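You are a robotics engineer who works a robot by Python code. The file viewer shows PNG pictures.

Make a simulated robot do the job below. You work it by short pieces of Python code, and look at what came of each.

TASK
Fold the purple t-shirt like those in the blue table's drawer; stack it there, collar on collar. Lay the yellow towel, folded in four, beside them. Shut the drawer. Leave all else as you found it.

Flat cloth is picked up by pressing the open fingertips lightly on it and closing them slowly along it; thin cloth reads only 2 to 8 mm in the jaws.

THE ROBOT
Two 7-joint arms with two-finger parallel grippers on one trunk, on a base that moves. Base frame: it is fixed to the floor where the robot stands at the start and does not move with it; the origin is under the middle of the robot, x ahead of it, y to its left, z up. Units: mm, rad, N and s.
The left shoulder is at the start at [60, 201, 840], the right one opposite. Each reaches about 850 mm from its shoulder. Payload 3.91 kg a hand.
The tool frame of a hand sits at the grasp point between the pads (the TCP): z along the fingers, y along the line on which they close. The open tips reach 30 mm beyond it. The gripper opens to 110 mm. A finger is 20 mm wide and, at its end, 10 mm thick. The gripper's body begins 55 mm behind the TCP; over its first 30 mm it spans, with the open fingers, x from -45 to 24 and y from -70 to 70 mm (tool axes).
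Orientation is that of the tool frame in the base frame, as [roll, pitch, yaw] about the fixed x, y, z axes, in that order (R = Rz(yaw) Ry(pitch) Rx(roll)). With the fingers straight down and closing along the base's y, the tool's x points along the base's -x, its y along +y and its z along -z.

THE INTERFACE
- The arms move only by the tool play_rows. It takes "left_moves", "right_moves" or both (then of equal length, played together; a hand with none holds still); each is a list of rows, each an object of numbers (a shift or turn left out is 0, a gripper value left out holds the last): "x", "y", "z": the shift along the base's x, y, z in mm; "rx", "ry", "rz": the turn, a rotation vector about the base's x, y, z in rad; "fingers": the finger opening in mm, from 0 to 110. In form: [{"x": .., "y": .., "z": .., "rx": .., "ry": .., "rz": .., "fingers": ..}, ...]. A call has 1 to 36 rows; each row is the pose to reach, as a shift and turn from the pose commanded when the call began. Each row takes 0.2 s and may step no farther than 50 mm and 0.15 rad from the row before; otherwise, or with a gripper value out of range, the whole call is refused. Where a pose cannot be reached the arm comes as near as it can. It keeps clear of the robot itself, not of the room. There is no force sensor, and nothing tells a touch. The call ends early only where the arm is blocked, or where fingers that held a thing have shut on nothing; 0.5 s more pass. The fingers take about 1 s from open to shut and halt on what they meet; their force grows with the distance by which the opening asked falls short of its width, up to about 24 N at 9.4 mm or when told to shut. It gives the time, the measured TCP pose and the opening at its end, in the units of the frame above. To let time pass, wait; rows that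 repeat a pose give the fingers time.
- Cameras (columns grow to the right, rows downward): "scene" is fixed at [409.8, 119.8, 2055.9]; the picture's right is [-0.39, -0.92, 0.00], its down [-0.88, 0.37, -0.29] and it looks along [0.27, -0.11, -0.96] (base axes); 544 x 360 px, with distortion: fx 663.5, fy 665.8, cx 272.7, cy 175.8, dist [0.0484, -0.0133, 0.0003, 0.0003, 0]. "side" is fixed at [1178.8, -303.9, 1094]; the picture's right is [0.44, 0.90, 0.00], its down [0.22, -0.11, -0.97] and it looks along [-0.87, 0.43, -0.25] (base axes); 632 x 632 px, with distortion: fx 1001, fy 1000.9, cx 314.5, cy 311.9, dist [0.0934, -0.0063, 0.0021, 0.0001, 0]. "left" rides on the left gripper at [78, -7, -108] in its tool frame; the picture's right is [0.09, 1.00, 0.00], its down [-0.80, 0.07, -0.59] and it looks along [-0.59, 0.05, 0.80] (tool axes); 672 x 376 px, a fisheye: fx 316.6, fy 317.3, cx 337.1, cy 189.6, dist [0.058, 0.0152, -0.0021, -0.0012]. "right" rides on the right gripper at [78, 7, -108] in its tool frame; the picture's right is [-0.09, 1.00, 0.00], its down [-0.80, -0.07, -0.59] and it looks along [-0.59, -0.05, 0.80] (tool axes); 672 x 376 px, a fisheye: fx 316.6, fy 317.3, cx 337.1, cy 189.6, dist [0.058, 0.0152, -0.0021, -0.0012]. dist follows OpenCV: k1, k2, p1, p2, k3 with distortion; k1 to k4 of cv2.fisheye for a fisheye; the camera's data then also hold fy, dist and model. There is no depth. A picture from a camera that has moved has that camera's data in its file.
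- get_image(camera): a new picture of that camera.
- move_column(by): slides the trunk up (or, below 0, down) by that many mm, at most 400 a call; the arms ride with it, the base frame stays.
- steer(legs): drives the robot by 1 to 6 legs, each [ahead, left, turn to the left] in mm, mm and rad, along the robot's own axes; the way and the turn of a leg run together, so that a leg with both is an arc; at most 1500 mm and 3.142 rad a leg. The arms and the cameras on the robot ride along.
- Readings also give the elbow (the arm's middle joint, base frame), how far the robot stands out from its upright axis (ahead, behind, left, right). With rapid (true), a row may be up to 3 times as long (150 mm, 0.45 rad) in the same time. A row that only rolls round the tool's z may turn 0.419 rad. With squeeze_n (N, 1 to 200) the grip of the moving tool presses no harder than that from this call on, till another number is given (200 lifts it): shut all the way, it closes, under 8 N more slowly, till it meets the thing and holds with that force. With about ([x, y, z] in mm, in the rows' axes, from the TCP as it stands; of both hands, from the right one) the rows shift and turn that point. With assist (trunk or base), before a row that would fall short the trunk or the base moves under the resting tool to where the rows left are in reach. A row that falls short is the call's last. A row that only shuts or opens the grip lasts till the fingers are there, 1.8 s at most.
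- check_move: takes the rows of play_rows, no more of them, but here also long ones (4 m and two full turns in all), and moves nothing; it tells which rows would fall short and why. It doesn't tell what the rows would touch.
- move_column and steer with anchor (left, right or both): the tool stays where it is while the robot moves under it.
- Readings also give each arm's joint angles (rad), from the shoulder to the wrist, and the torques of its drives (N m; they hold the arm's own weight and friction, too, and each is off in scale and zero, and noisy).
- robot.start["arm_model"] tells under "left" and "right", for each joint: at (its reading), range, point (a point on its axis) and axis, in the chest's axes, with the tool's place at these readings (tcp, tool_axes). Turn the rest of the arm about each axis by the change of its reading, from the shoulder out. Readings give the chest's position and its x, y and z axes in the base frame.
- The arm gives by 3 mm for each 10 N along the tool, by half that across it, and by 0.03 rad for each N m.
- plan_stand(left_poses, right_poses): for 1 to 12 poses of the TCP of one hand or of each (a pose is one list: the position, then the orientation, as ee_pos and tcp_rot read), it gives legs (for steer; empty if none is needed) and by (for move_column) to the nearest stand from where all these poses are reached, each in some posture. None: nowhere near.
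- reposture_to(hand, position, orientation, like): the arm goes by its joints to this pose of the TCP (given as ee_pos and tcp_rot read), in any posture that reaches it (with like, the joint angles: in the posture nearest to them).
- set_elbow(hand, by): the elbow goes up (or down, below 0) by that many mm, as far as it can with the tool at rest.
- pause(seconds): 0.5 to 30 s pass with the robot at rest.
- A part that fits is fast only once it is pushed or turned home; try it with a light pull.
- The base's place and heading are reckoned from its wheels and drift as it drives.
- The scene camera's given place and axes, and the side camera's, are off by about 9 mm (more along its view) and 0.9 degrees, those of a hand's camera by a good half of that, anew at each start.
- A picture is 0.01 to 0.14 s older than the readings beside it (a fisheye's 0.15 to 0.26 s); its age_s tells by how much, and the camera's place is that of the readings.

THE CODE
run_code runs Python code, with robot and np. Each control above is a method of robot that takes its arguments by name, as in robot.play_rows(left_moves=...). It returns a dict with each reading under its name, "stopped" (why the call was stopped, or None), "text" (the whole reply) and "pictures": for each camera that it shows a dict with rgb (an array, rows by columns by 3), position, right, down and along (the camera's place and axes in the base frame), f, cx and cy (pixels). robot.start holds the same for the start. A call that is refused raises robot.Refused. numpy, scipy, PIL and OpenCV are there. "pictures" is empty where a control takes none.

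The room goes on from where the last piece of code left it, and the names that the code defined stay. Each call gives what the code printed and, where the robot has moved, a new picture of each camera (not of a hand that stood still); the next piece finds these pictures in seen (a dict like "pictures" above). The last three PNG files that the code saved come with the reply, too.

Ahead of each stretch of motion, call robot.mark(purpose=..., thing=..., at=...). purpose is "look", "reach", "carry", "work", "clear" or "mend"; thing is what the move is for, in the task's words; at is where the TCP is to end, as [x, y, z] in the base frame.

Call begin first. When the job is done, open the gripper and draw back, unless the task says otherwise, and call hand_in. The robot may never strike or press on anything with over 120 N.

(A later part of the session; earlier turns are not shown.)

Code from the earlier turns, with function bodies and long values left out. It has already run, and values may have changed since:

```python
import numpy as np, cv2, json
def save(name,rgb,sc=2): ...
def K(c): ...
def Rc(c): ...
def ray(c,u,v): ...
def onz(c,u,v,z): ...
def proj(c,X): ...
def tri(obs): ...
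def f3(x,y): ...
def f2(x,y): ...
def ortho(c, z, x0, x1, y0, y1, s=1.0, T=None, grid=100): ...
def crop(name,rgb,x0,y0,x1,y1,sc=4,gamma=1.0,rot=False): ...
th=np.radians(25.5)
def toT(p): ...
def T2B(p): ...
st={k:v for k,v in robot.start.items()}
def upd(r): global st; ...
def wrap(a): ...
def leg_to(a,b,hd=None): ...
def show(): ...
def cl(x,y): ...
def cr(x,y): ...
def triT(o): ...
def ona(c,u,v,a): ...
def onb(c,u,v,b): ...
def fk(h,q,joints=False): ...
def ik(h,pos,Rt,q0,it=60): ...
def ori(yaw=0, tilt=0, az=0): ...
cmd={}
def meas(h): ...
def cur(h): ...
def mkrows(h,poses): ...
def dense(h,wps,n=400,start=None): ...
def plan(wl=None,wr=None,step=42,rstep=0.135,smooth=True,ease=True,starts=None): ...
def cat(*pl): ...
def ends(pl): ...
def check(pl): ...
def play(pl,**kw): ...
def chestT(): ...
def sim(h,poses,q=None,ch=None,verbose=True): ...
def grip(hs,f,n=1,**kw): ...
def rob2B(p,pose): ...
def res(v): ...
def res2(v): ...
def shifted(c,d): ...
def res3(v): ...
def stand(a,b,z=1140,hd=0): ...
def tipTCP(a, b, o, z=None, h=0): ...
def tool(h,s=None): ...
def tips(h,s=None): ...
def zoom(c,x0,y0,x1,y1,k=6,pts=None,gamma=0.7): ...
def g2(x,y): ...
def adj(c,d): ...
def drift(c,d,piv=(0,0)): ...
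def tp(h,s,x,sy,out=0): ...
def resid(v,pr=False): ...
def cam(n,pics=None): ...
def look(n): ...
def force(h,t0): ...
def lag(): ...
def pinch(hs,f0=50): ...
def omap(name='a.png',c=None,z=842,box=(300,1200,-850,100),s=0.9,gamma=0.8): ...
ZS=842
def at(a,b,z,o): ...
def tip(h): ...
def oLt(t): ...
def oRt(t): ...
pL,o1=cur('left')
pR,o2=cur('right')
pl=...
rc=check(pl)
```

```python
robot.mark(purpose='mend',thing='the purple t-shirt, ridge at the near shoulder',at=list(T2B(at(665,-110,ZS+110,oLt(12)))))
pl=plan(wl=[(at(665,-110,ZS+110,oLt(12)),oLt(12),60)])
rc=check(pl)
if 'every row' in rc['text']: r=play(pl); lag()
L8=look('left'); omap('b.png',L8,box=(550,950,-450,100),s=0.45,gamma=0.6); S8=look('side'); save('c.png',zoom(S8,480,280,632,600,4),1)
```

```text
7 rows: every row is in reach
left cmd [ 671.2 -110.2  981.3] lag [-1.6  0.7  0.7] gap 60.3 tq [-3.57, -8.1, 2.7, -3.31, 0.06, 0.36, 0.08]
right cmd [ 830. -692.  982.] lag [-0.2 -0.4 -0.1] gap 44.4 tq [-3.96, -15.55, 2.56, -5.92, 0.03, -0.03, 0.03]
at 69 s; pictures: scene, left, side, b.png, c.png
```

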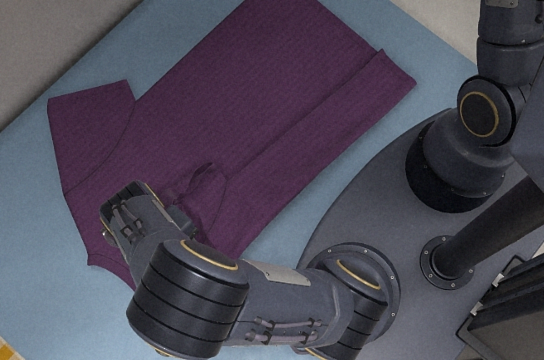

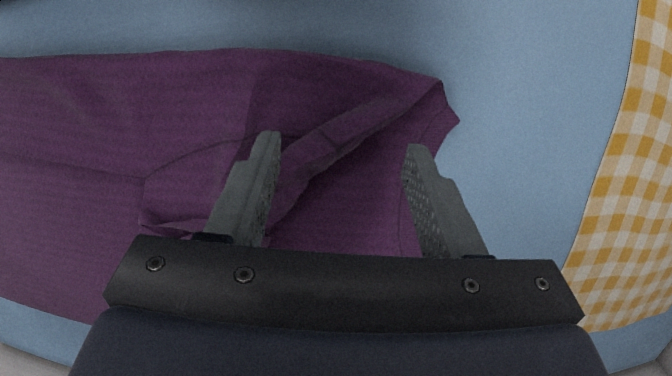

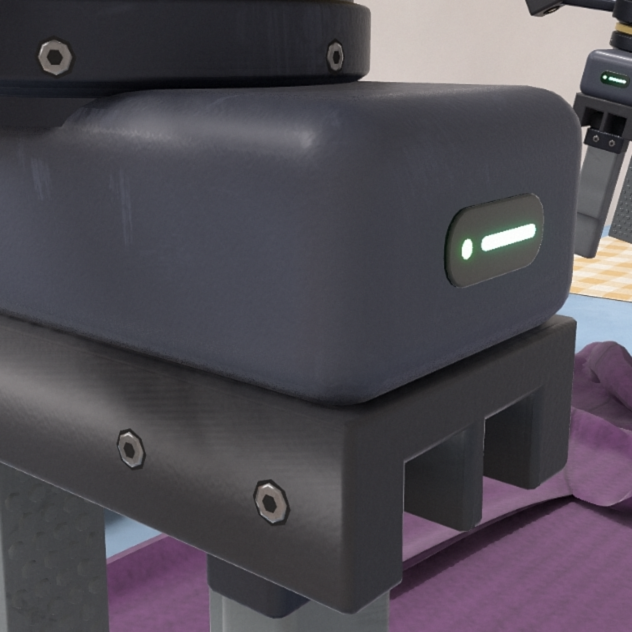

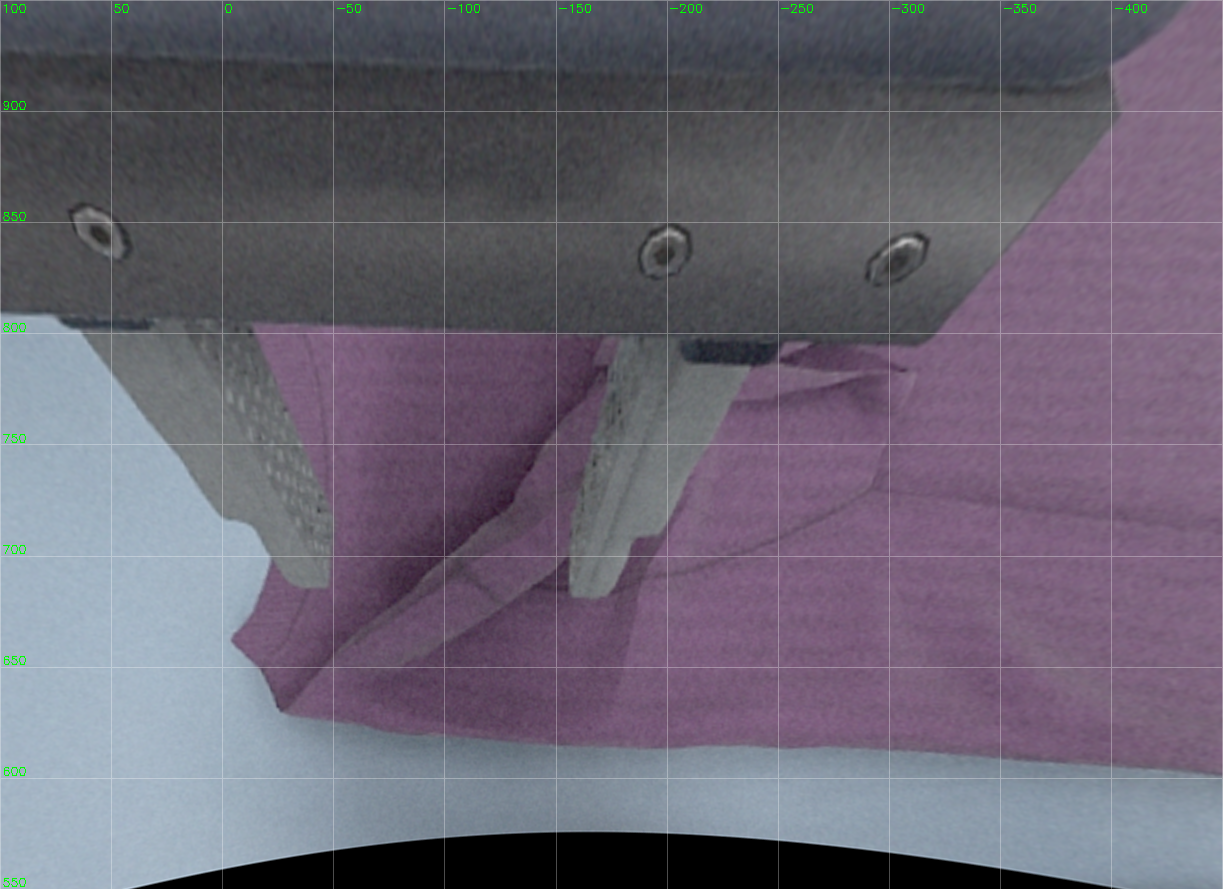

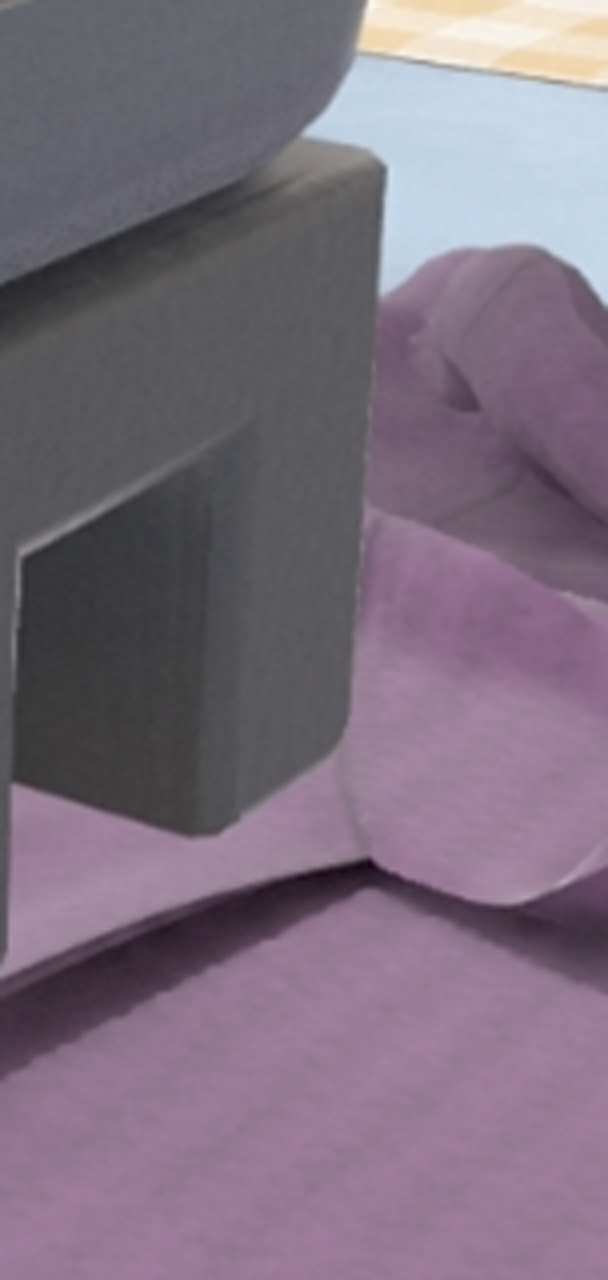

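```python
def enh(c,x0,y0,x1,y1,k=4,rot=False):
    a=c['rgb'][y0:y1,x0:x1].astype(np.float32); g_=cv2.GaussianBlur(a.mean(2),(0,0),0.7)
    m=(a[...,0]>a[...,1]*1.15); lo,hi=np.percentile(g_[m] if m.sum()>100 else g_,[0.5,99.7]); g_=np.clip((g_-lo)/(hi-lo),0,1.15)/1.15*255
    g_=cv2.resize(g_,None,fx=k,fy=k,interpolation=cv2.INTER_CUBIC).clip(0,255).astype(np.uint8)
    return np.ascontiguousarray(g_[::-1,::-1]) if rot else g_
save('a.png',enh(L8,120,30,480,250,4,True),1)
SC8=look('scene'); save('b.png',enh(SC8,130,130,270,270,7),1)
omap('c.png',SC8,box=(550,950,-450,100),s=0.45,gamma=0.6)
print(triT([(S8,480+520/4,280+250/4),(L8,335,127)]))
```

```text
(array([ 671.5, -109.4,  885.2]), [5.9, 5.9])
at 69 s; pictures: a.png, b.png, c.png
```

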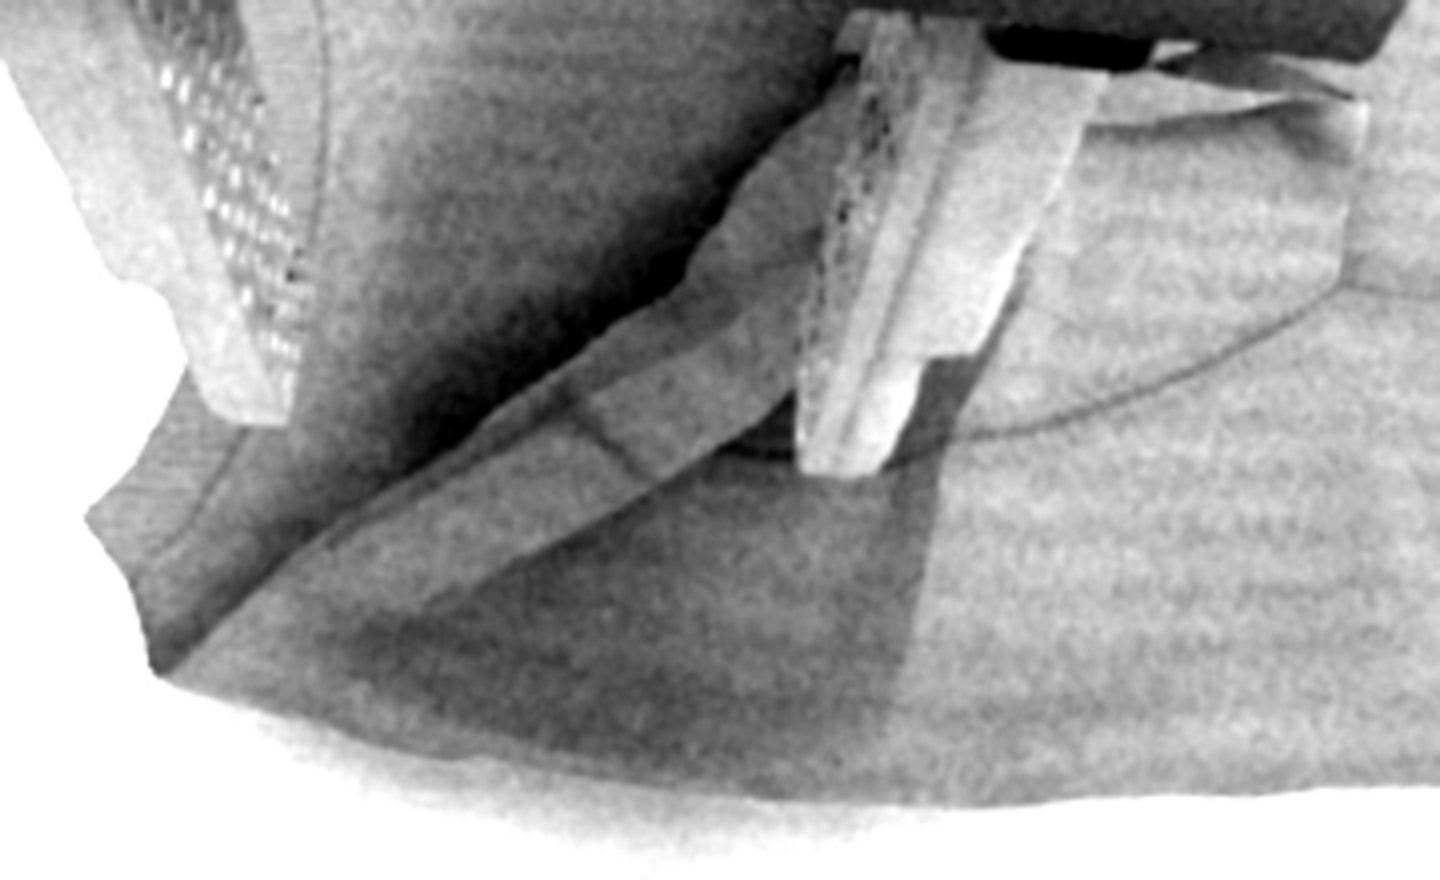

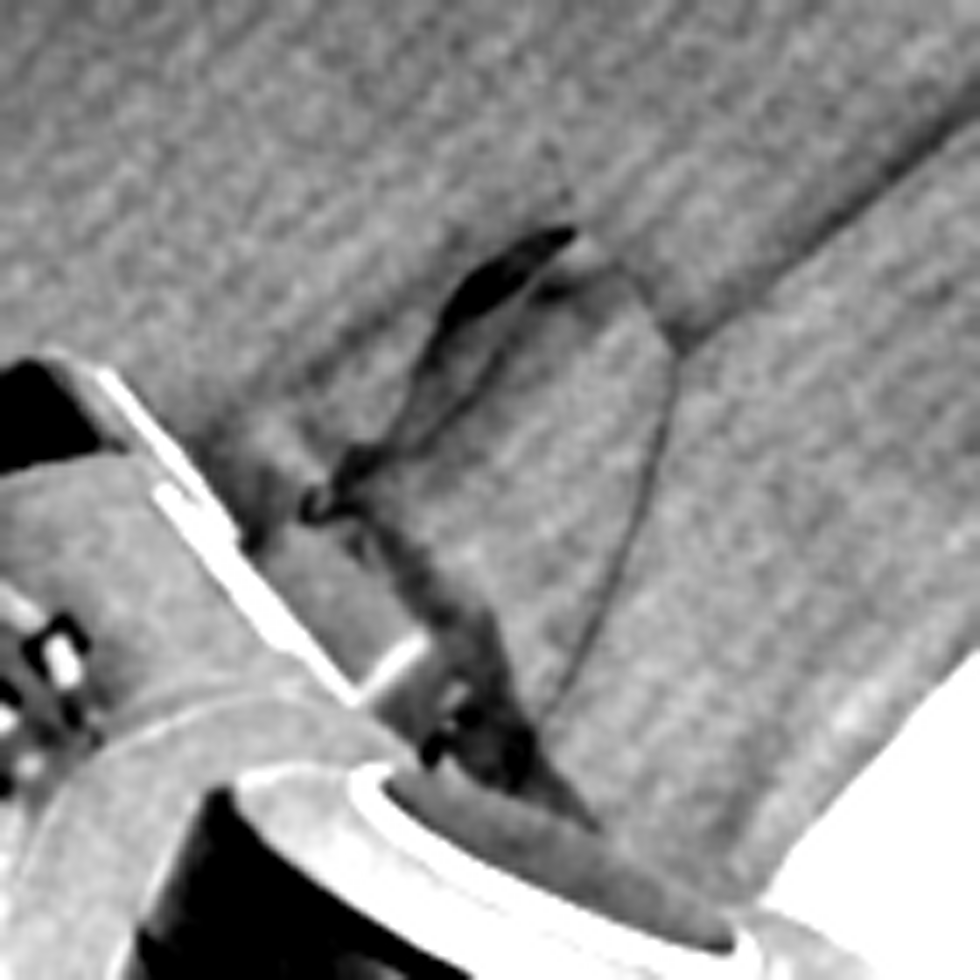

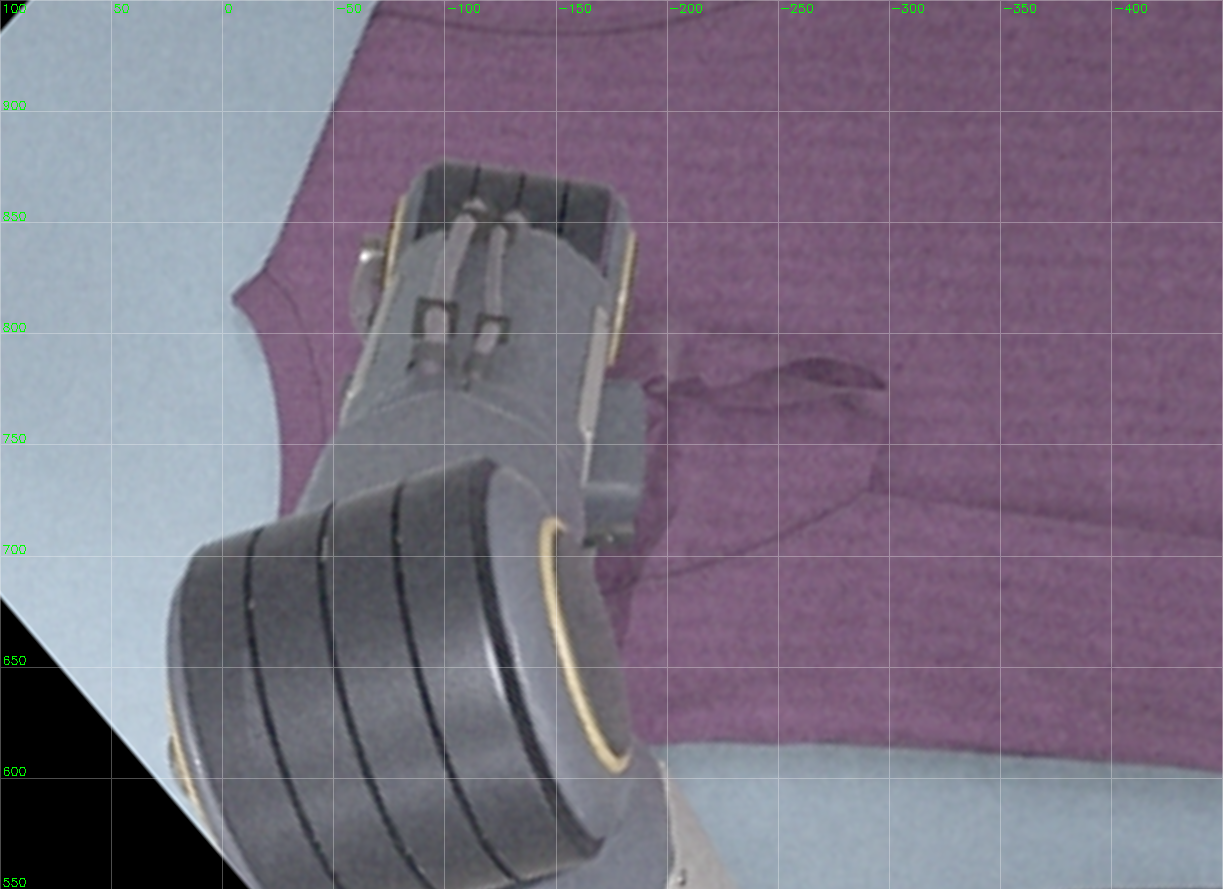

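```python
oS=ori(45,0)
robot.mark(purpose='mend',thing='the purple t-shirt, ridge at the near shoulder',at=list(T2B(at(684,-50,852,oS))))
pl=plan(wl=[(at(686,-168,905,ori(35,3,178)),ori(35,3,178),28),(at(691,-168,858,oS),oS)],step=30)
pl=cat(pl,plan(wl=[(at(690,-145,853,oS),oS),(at(684,-50,852,oS),oS)],step=14,starts=ends(pl),ease=False))
pl=cat(pl,plan(wl=[(at(686,-36,875,oS),oS),(at(700,-60,960,ori(30,10,178)),ori(30,10,178))],step=30,starts=ends(pl)))
rc=check(pl)
if 'every row' in rc['text']: r=play(pl); lag()
L8=look('left'); omap('b.png',L8,box=(550,950,-450,100),s=0.45,gamma=0.6); save('a.png',enh(L8,60,0,560,250,3,True),1)
```

```text
22 rows: every row is in reach
left cmd [705.2 -60.2 989.5] lag [-1.8  1.2  0.9] gap 28.4 tq [-3.08, -9.17, 2.7, -3.46, 0.03, 0.1, 0.04]
right cmd [ 830. -692.  982.] lag [-0.5 -0.1  0. ] gap 44.4 tq [-4.13, -15.2, 2.45, -6.17, 0.01, 0.01, 0.03]
at 74 s; pictures: scene, left, side, b.png, a.png
```

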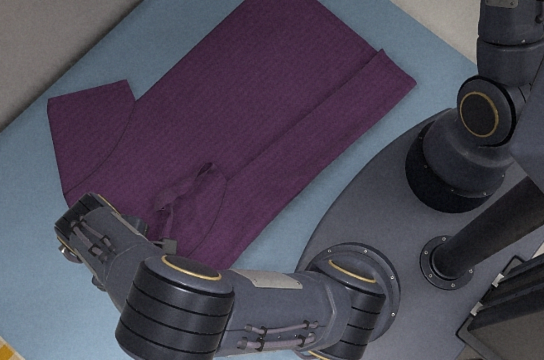

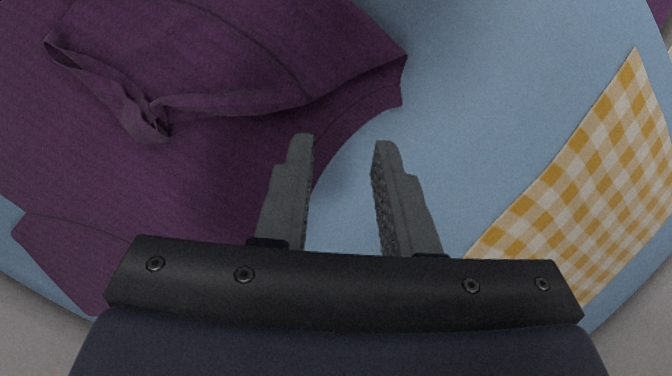

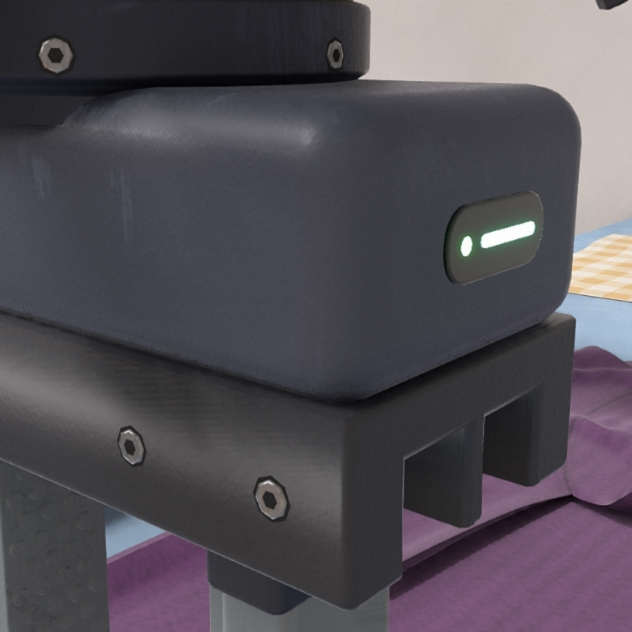

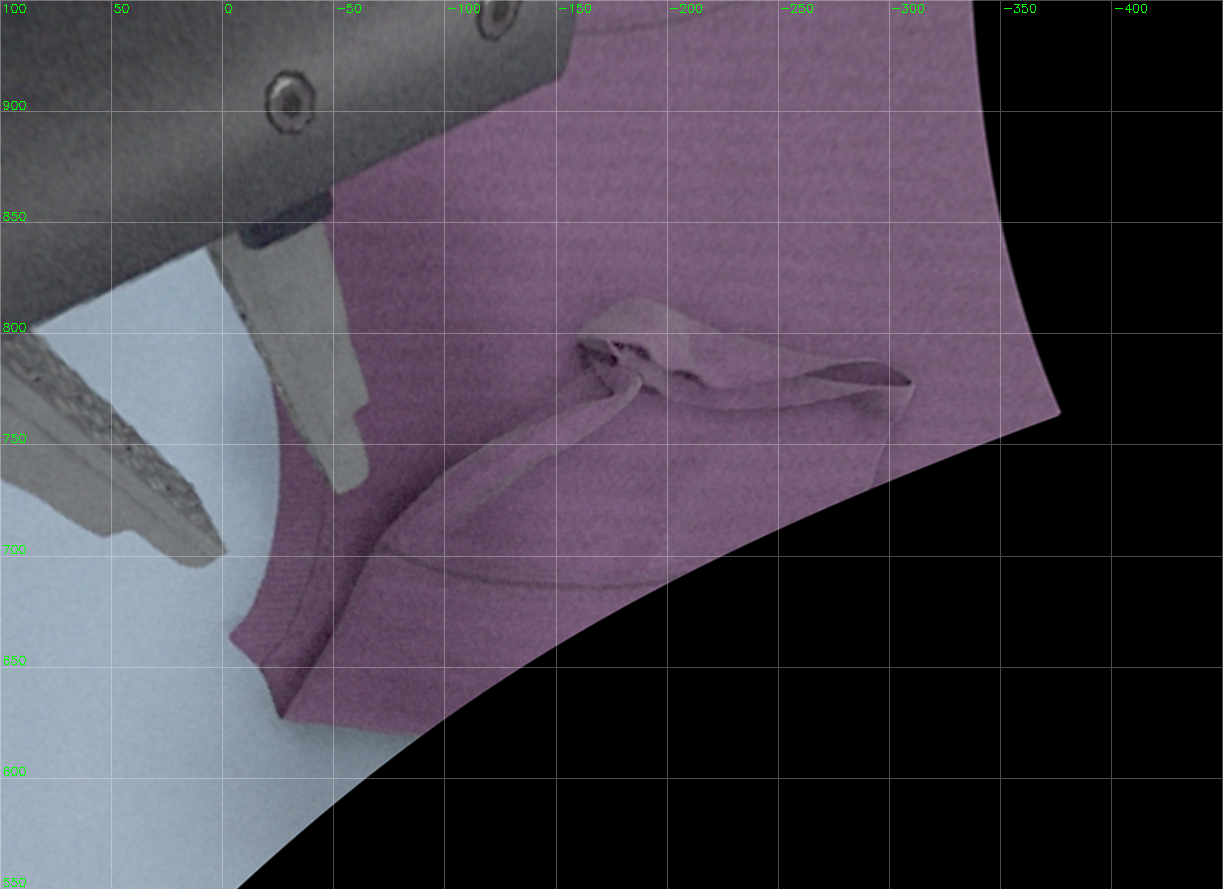

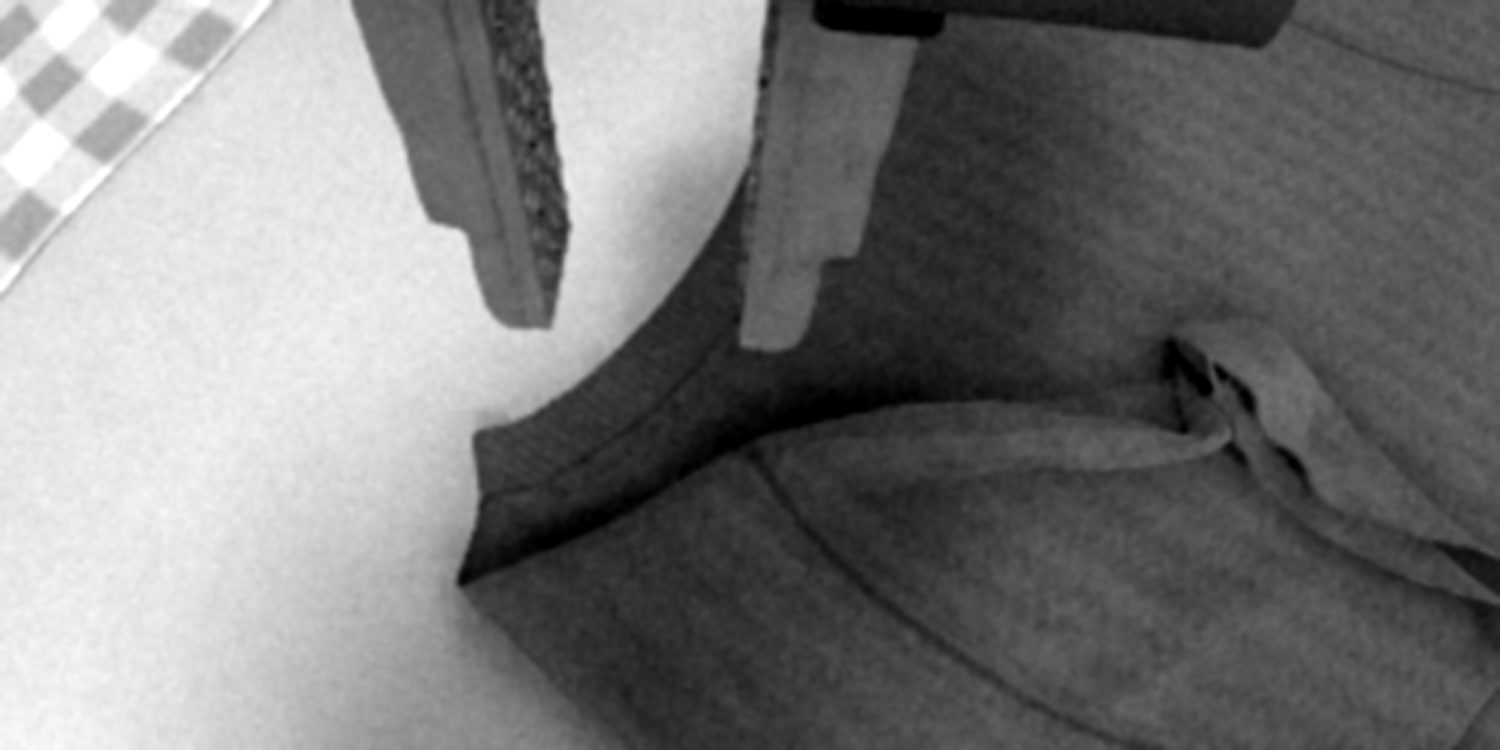

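```python
oS=ori(88.3,0)
robot.mark(purpose='mend',thing="the purple t-shirt, curled sleeve tip",at=list(T2B(at(850,-183,851,oS))))
pl=plan(wl=[(at(715,-178,895,ori(78,2,178)),ori(78,2,178),14),(at(724,-184,857,oS),oS)],step=30)
pl=cat(pl,plan(wl=[(at(745,-184,852,oS),oS),(at(846,-184,851,oS),oS)],step=15,starts=ends(pl),ease=False))
pl=cat(pl,plan(wl=[(at(880,-182,872,oS),oS,40),(at(940,-168,930,oS),oS)],step=30,starts=ends(pl)))
rc=check(pl)
if 'every row' in rc['text']: r=play(pl); lag()
L8=look('left'); omap('b.png',L8,box=(600,1150,-450,100),s=0.55,gamma=0.6); omap(c=look('scene'))
```

```text
24 rows: every row is in reach
left cmd [ 940. -168.  960.] lag [-2.1  0.4  0.9] gap 40.3 tq [-6.64, -16.4, 2.95, -4.86, 0.01, 0.04, 0.07]
right cmd [ 830. -692.  982.] lag [-0.4 -0.5 -0.1] gap 44.4 tq [-4.28, -15.09, 2.62, -6.48, 0.05, 0.08, 0.02]
at 79 s; pictures: scene, left, side, b.png, a.png
```

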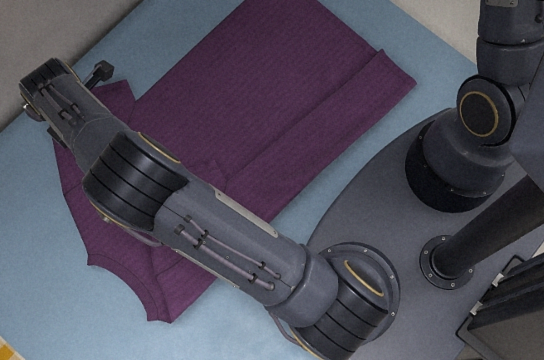

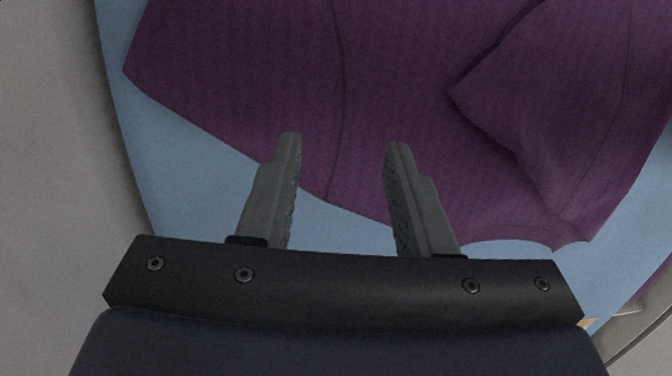

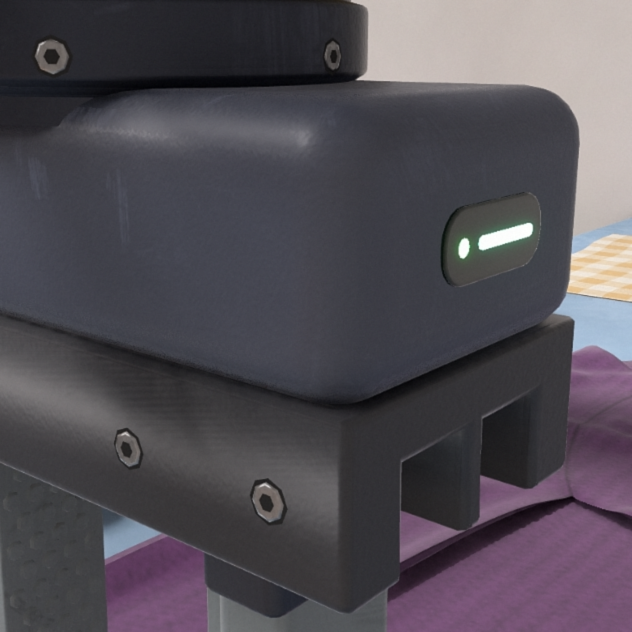

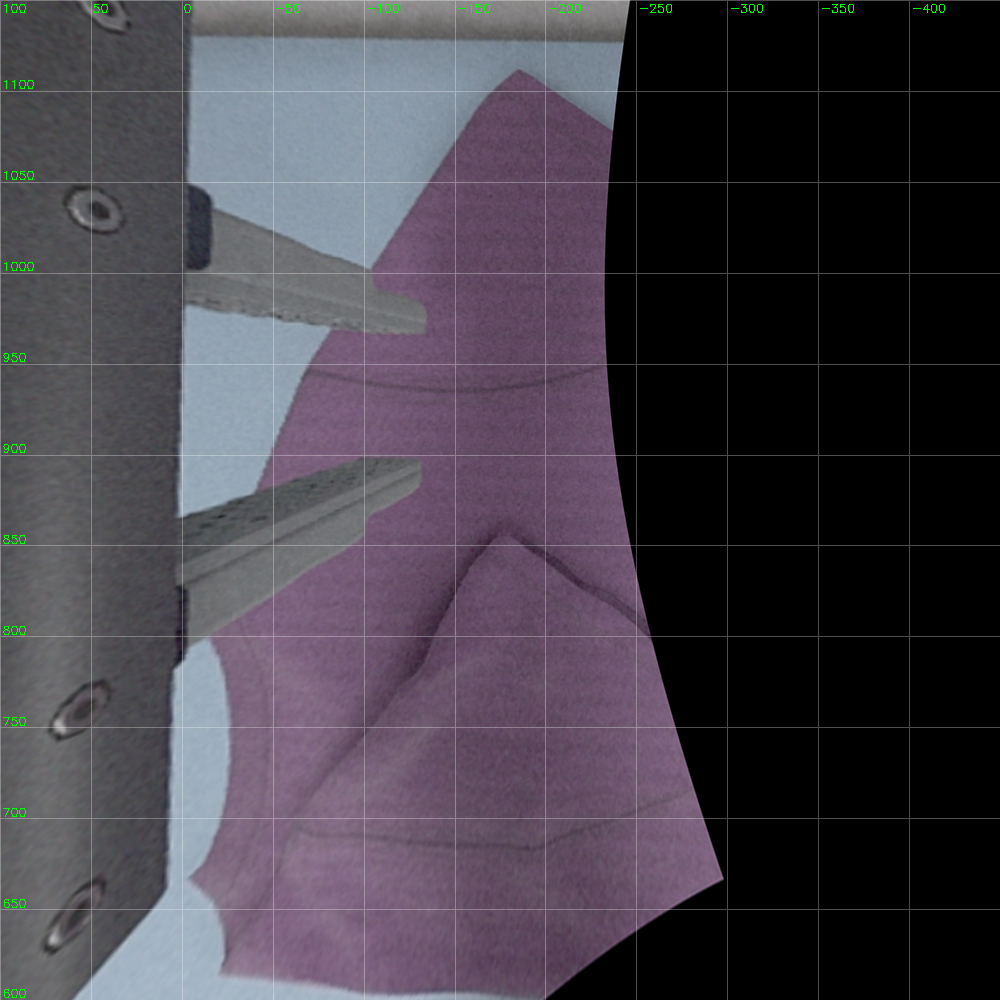

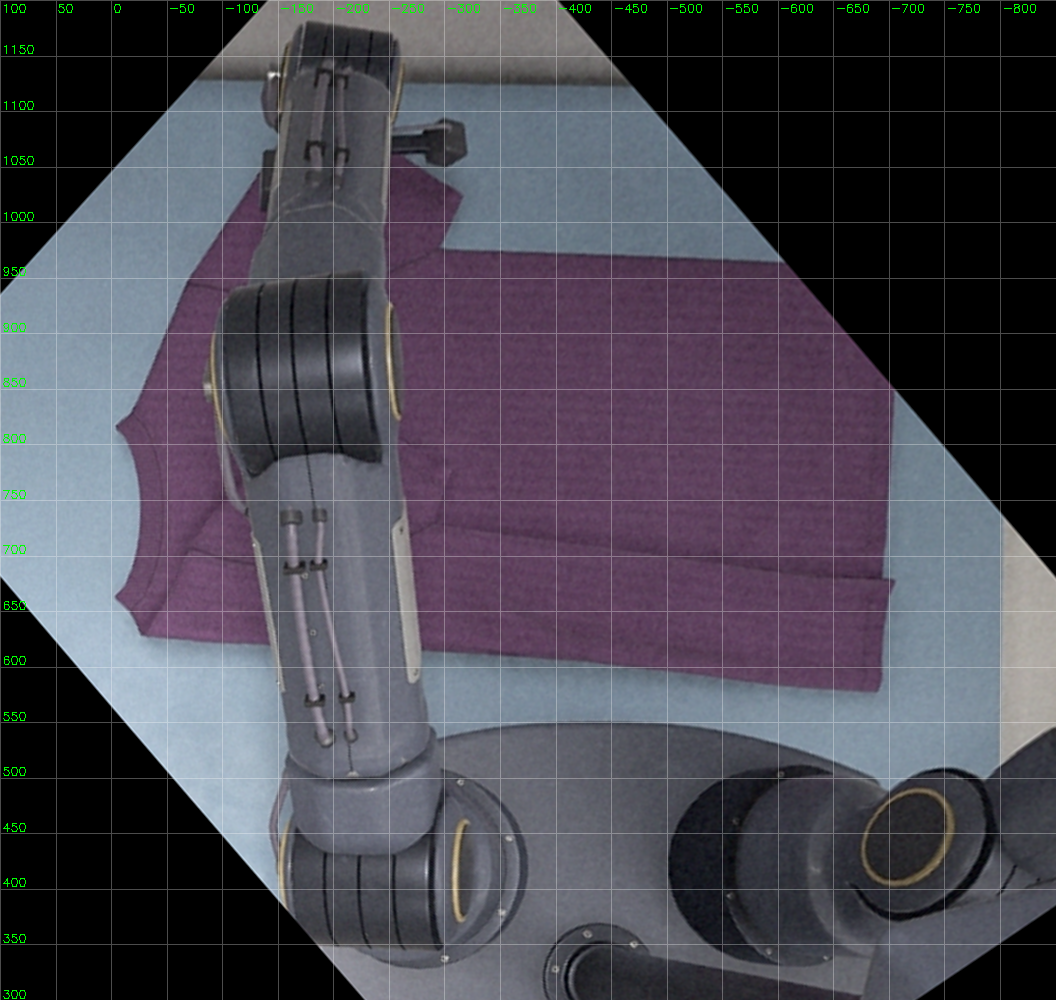

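```python
R8=look('right'); hemF=toT(onz(R8,189,87.5,842)); print('far hem corner',hemF.round(1))
oV=ori(88.3,0)
robot.mark(purpose='reach',thing='the purple t-shirt, far sleeve and far hem corner',at=list(T2B(at(1035,-166,ZS,oV))))
r=upd(robot.steer(legs=[leg_to(436,-398,th)])); cmd.clear(); show()
pl=plan(wl=[(at(1035,-166,ZS+25,oV),oV,40)],wr=[(at(hemF[0]-11,hemF[1]+13,ZS+25,oV),oV,44)],step=30)
rc=check(pl)
if 'every row' in rc['text']: r=play(pl); lag()
```

```text
far hem corner [ 956.6 -711.3  842. ]
t 80.7 base [ 441.6 -394.3] hd 0.001 chest z 1140.5 out [640.0, 290.0, 330.0, 430.0]
left [1023.9 -171.1  960.3] z [ 0.  0. -1.] y [-1.    0.04 -0.  ] gap 40.3 elb [ 765. -133. 1343.] q [-0.035, 0.895, -0.112, 1.288, -0.325, 0.972, 1.688]
right [ 912.1 -694.7  981.5] z [-0.  0. -1.] y [-1.    0.04  0.  ] gap 44.4 elb [ 675. -753. 1386.] q [0.333, 0.579, 0.213, 1.73, -0.611, 0.885, -1.292]
4 rows: every row is in reach
left cmd [1035. -166.  897.] lag [-0.9  0.   0. ] gap 40.3 tq [-6.91, -17.1, 1.86, -4.53, -0.05, 0.04, 0.03]
right cmd [ 945.6 -698.3  897. ] lag [-1.   0.4  0.2] gap 44.4 tq [-5.11, -17.35, 2.22, -5.11, -0.05, -0.07, 0.07]
at 82 s; pictures: scene, right, left, side
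```

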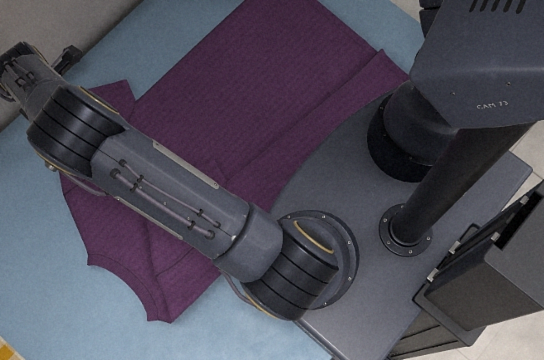

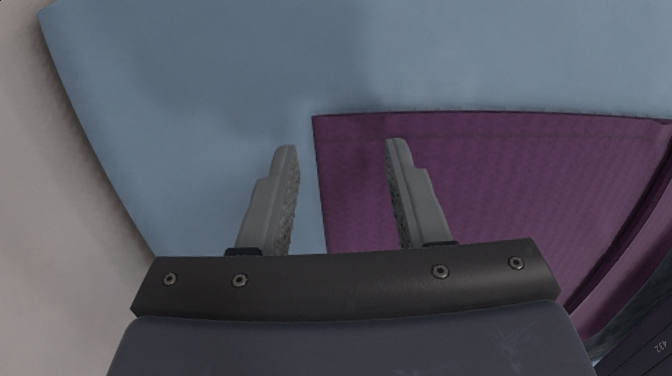

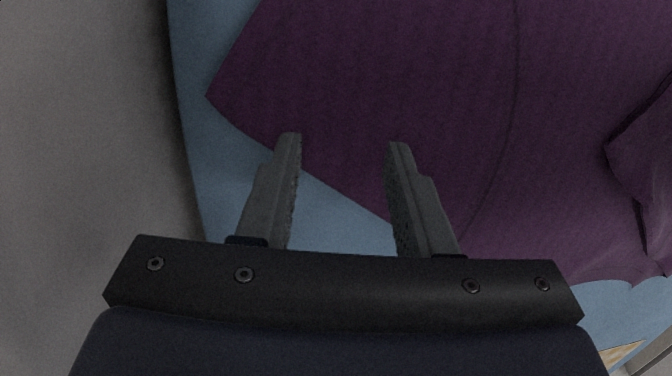

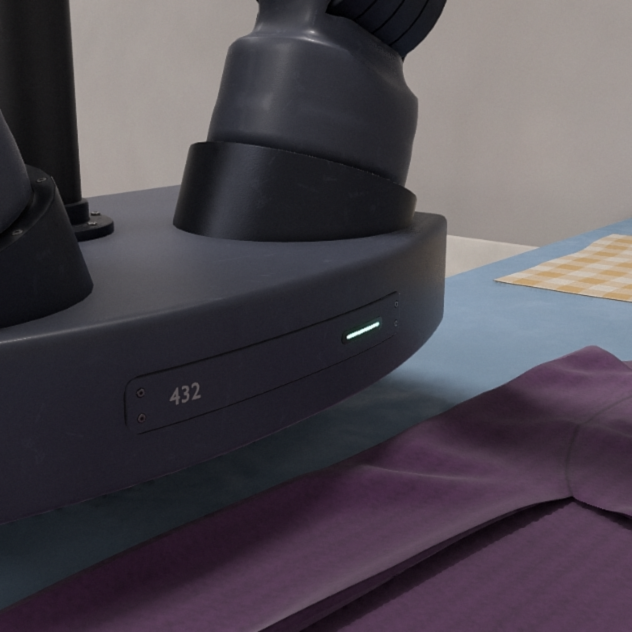

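```python
def foot(h,c,z=842,half=90,s=0.3,gamma=0.6,p=None,gap=None):
    pm,o=meas(h); M=o.as_matrix(); t=pm+30*M[:,2] if p is None else np.array(p); g_=(gap or st[h+'_finger_gap'])/2
    box=(round(t[0]-half),round(t[0]+half),round(t[1]-half),round(t[1]+half))
    c=dict(c); c['rgb']=(255*(c['rgb']/255.)**gamma).astype(np.uint8); im=ortho(c,z,*box,s=s,T=T2B,grid=20)
    for sy in(-1,1):
        q=np.array([t+M@np.array([x,sy*y,0]) for x,y in((10,g_),(10,g_+10),(-10,g_+10),(-10,g_))])
        cv2.polylines(im,[np.stack([(box[3]-q[:,1])/s,(box[1]-q[:,0])/s],1).astype(np.int32)],True,(255,0,0),1)
    return im
save('a.png',np.hstack([foot('left',cam('left')),foot('right',cam('right'))]),1)
```

```text
at 82 s; pictures: a.png
```

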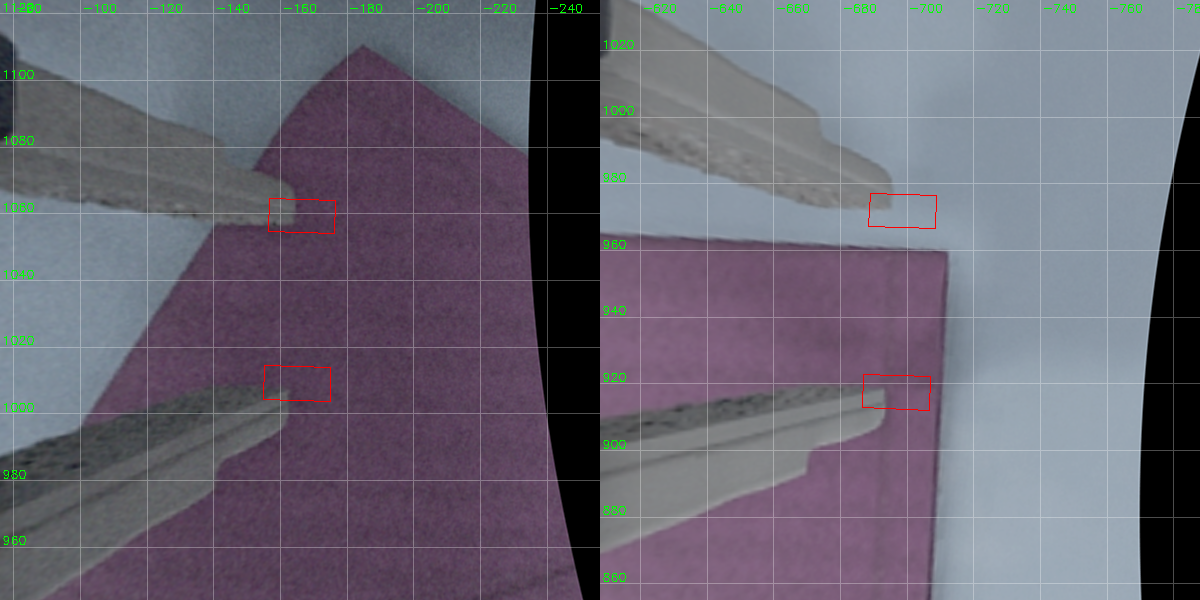

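```python
gL=at(1035,-166,838.5,oV); gR=at(948.5,-699,838.5,oV)
r=play(plan(wl=[(gL,oV)],wr=[(gR,oV)],step=11)); lag()
def pinch2(dirs,f0,stepmm=5.5,fend=5):
    # dirs: hand -> unit vector towards the finger that stays put
    n=int(np.ceil((max(f0.values())-fend)/stepmm)); pl={}
    for h,d in dirs.items():
        p,o=cur(h); fs=np.linspace(f0[h],fend,n+1); rows=[]
        for i in range(1,n+3):
            f=fs[i] if i<n else 0; sh=(f0[h]-fs[min(max(i-1,0),n)])/2
            rows.append((p+np.array(d,float)*sh,o,float(f)))
        pl[h]=rows
    return play(pl)
uA=np.array([1,-0.03,0])
r=pinch2({'left':-uA,'right':-uA},{'left':40,'right':44}); lag()
save('b.png',np.vstack([zoom(look('left'),200,60,480,260,3),zoom(look('right'),200,60,480,260,3)]),1)
```

```text
left cmd [1035.  -166.   868.5] lag [-0.6  0.1  3.7] gap 40.3 tq [-5.17, -13.08, 1.71, -3.2, 0.0, -0.3, 0.08]
right cmd [ 948.5 -699.   868.5] lag [-1.  -0.1  3.8] gap 44.4 tq [-3.92, -12.97, 1.86, -3.7, 0.09, -0.22, -0.02]
left cmd [1017.5 -165.5  868.5] lag [1.  0.2 3.7] gap 3.8 tq [-4.93, -12.95, 1.16, -1.75, -0.01, 0.26, 0.11]
right cmd [ 929.  -698.4  868.5] lag [0.6 0.7 4. ] gap 4.6 tq [-3.5, -12.58, 0.82, -1.38, 0.04, 0.23, 0.05]
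at 86 s; pictures: scene, right, left, side, b.png
```

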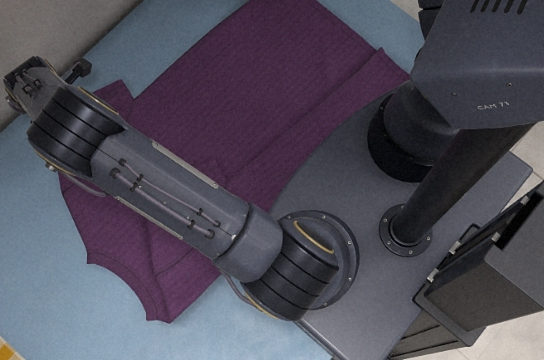

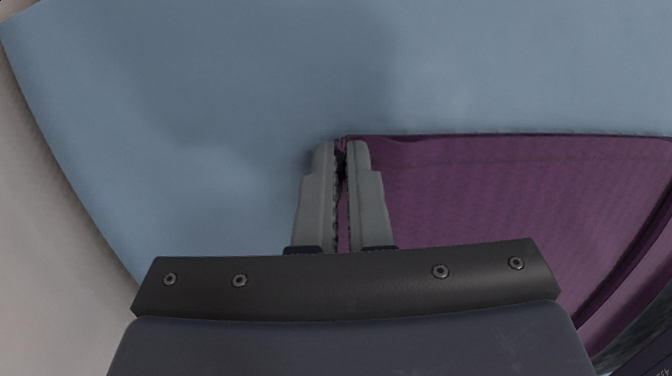

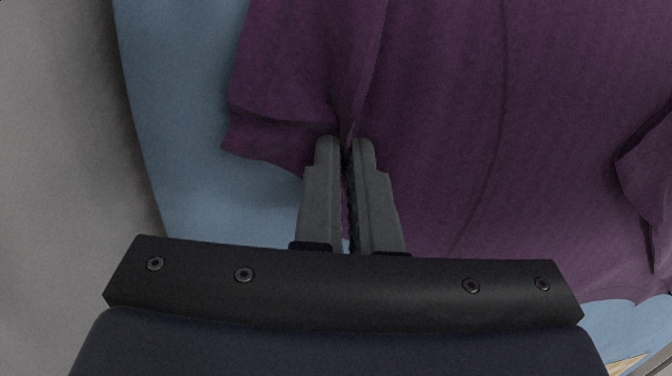

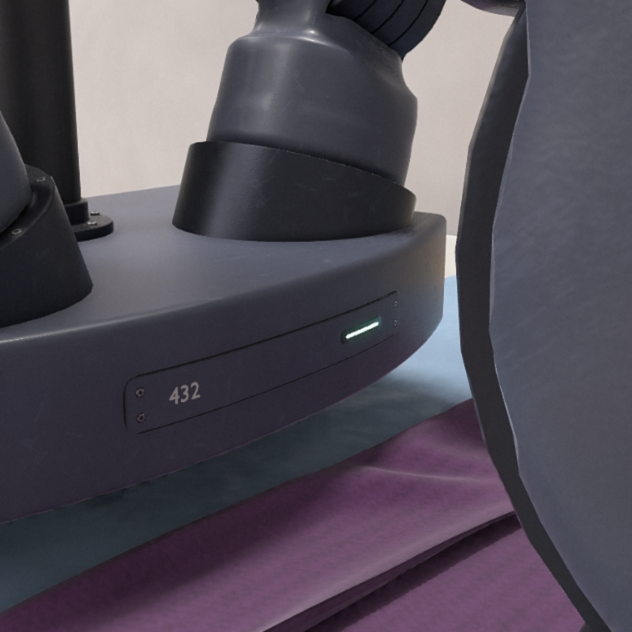

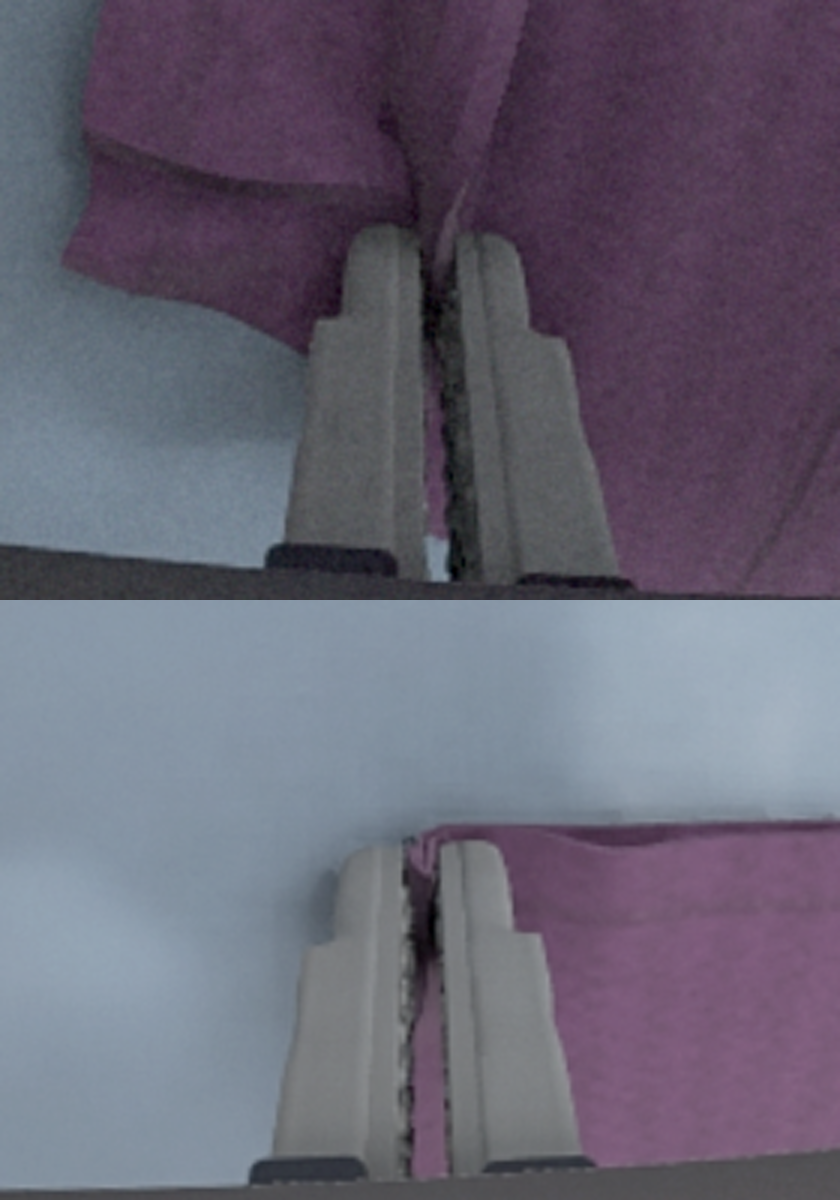

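```python
def oF(t): return ori(88.3,t,-1.7)
robot.mark(purpose='work',thing='the purple t-shirt, far side fold',at=list(T2B(at(750,-152,ZS+18,oF(12)))))
pl=plan(wl=[(at(1008,-165,ZS+20,oF(0)),oF(0)),(at(888,-158,ZS+128,oF(6)),oF(6)),(at(752,-152,ZS+20,oF(12)),oF(12))],
        wr=[(at(925,-698,ZS+14,oF(0)),oF(0)),(at(853,-694,ZS+72,oF(10)),oF(10)),(at(773,-690,ZS+13,oF(20)),oF(20))],step=22,smooth=False)
rc=check(pl)
if 'every row' in rc['text']: r=play(pl); lag()
omap(c=look('scene')); omap('b.png',look('left'),box=(600,1000,-350,100),s=0.45,gamma=0.6)
```

```text
18 rows: every row is in reach
left cmd [ 745.8 -151.8  891.3] lag [-0.9 -0.1  1.1] gap 3.8 tq [-3.17, -7.9, 0.57, 0.36, -0.05, -0.15, 0.09]
right cmd [ 762.7 -689.7  883.2] lag [-1.   0.4  0.9] gap 4.6 tq [-3.25, -9.99, -1.21, -0.35, 0.15, -0.15, 0.07]
at 91 s; pictures: scene, right, left, side, a.png, b.png
```

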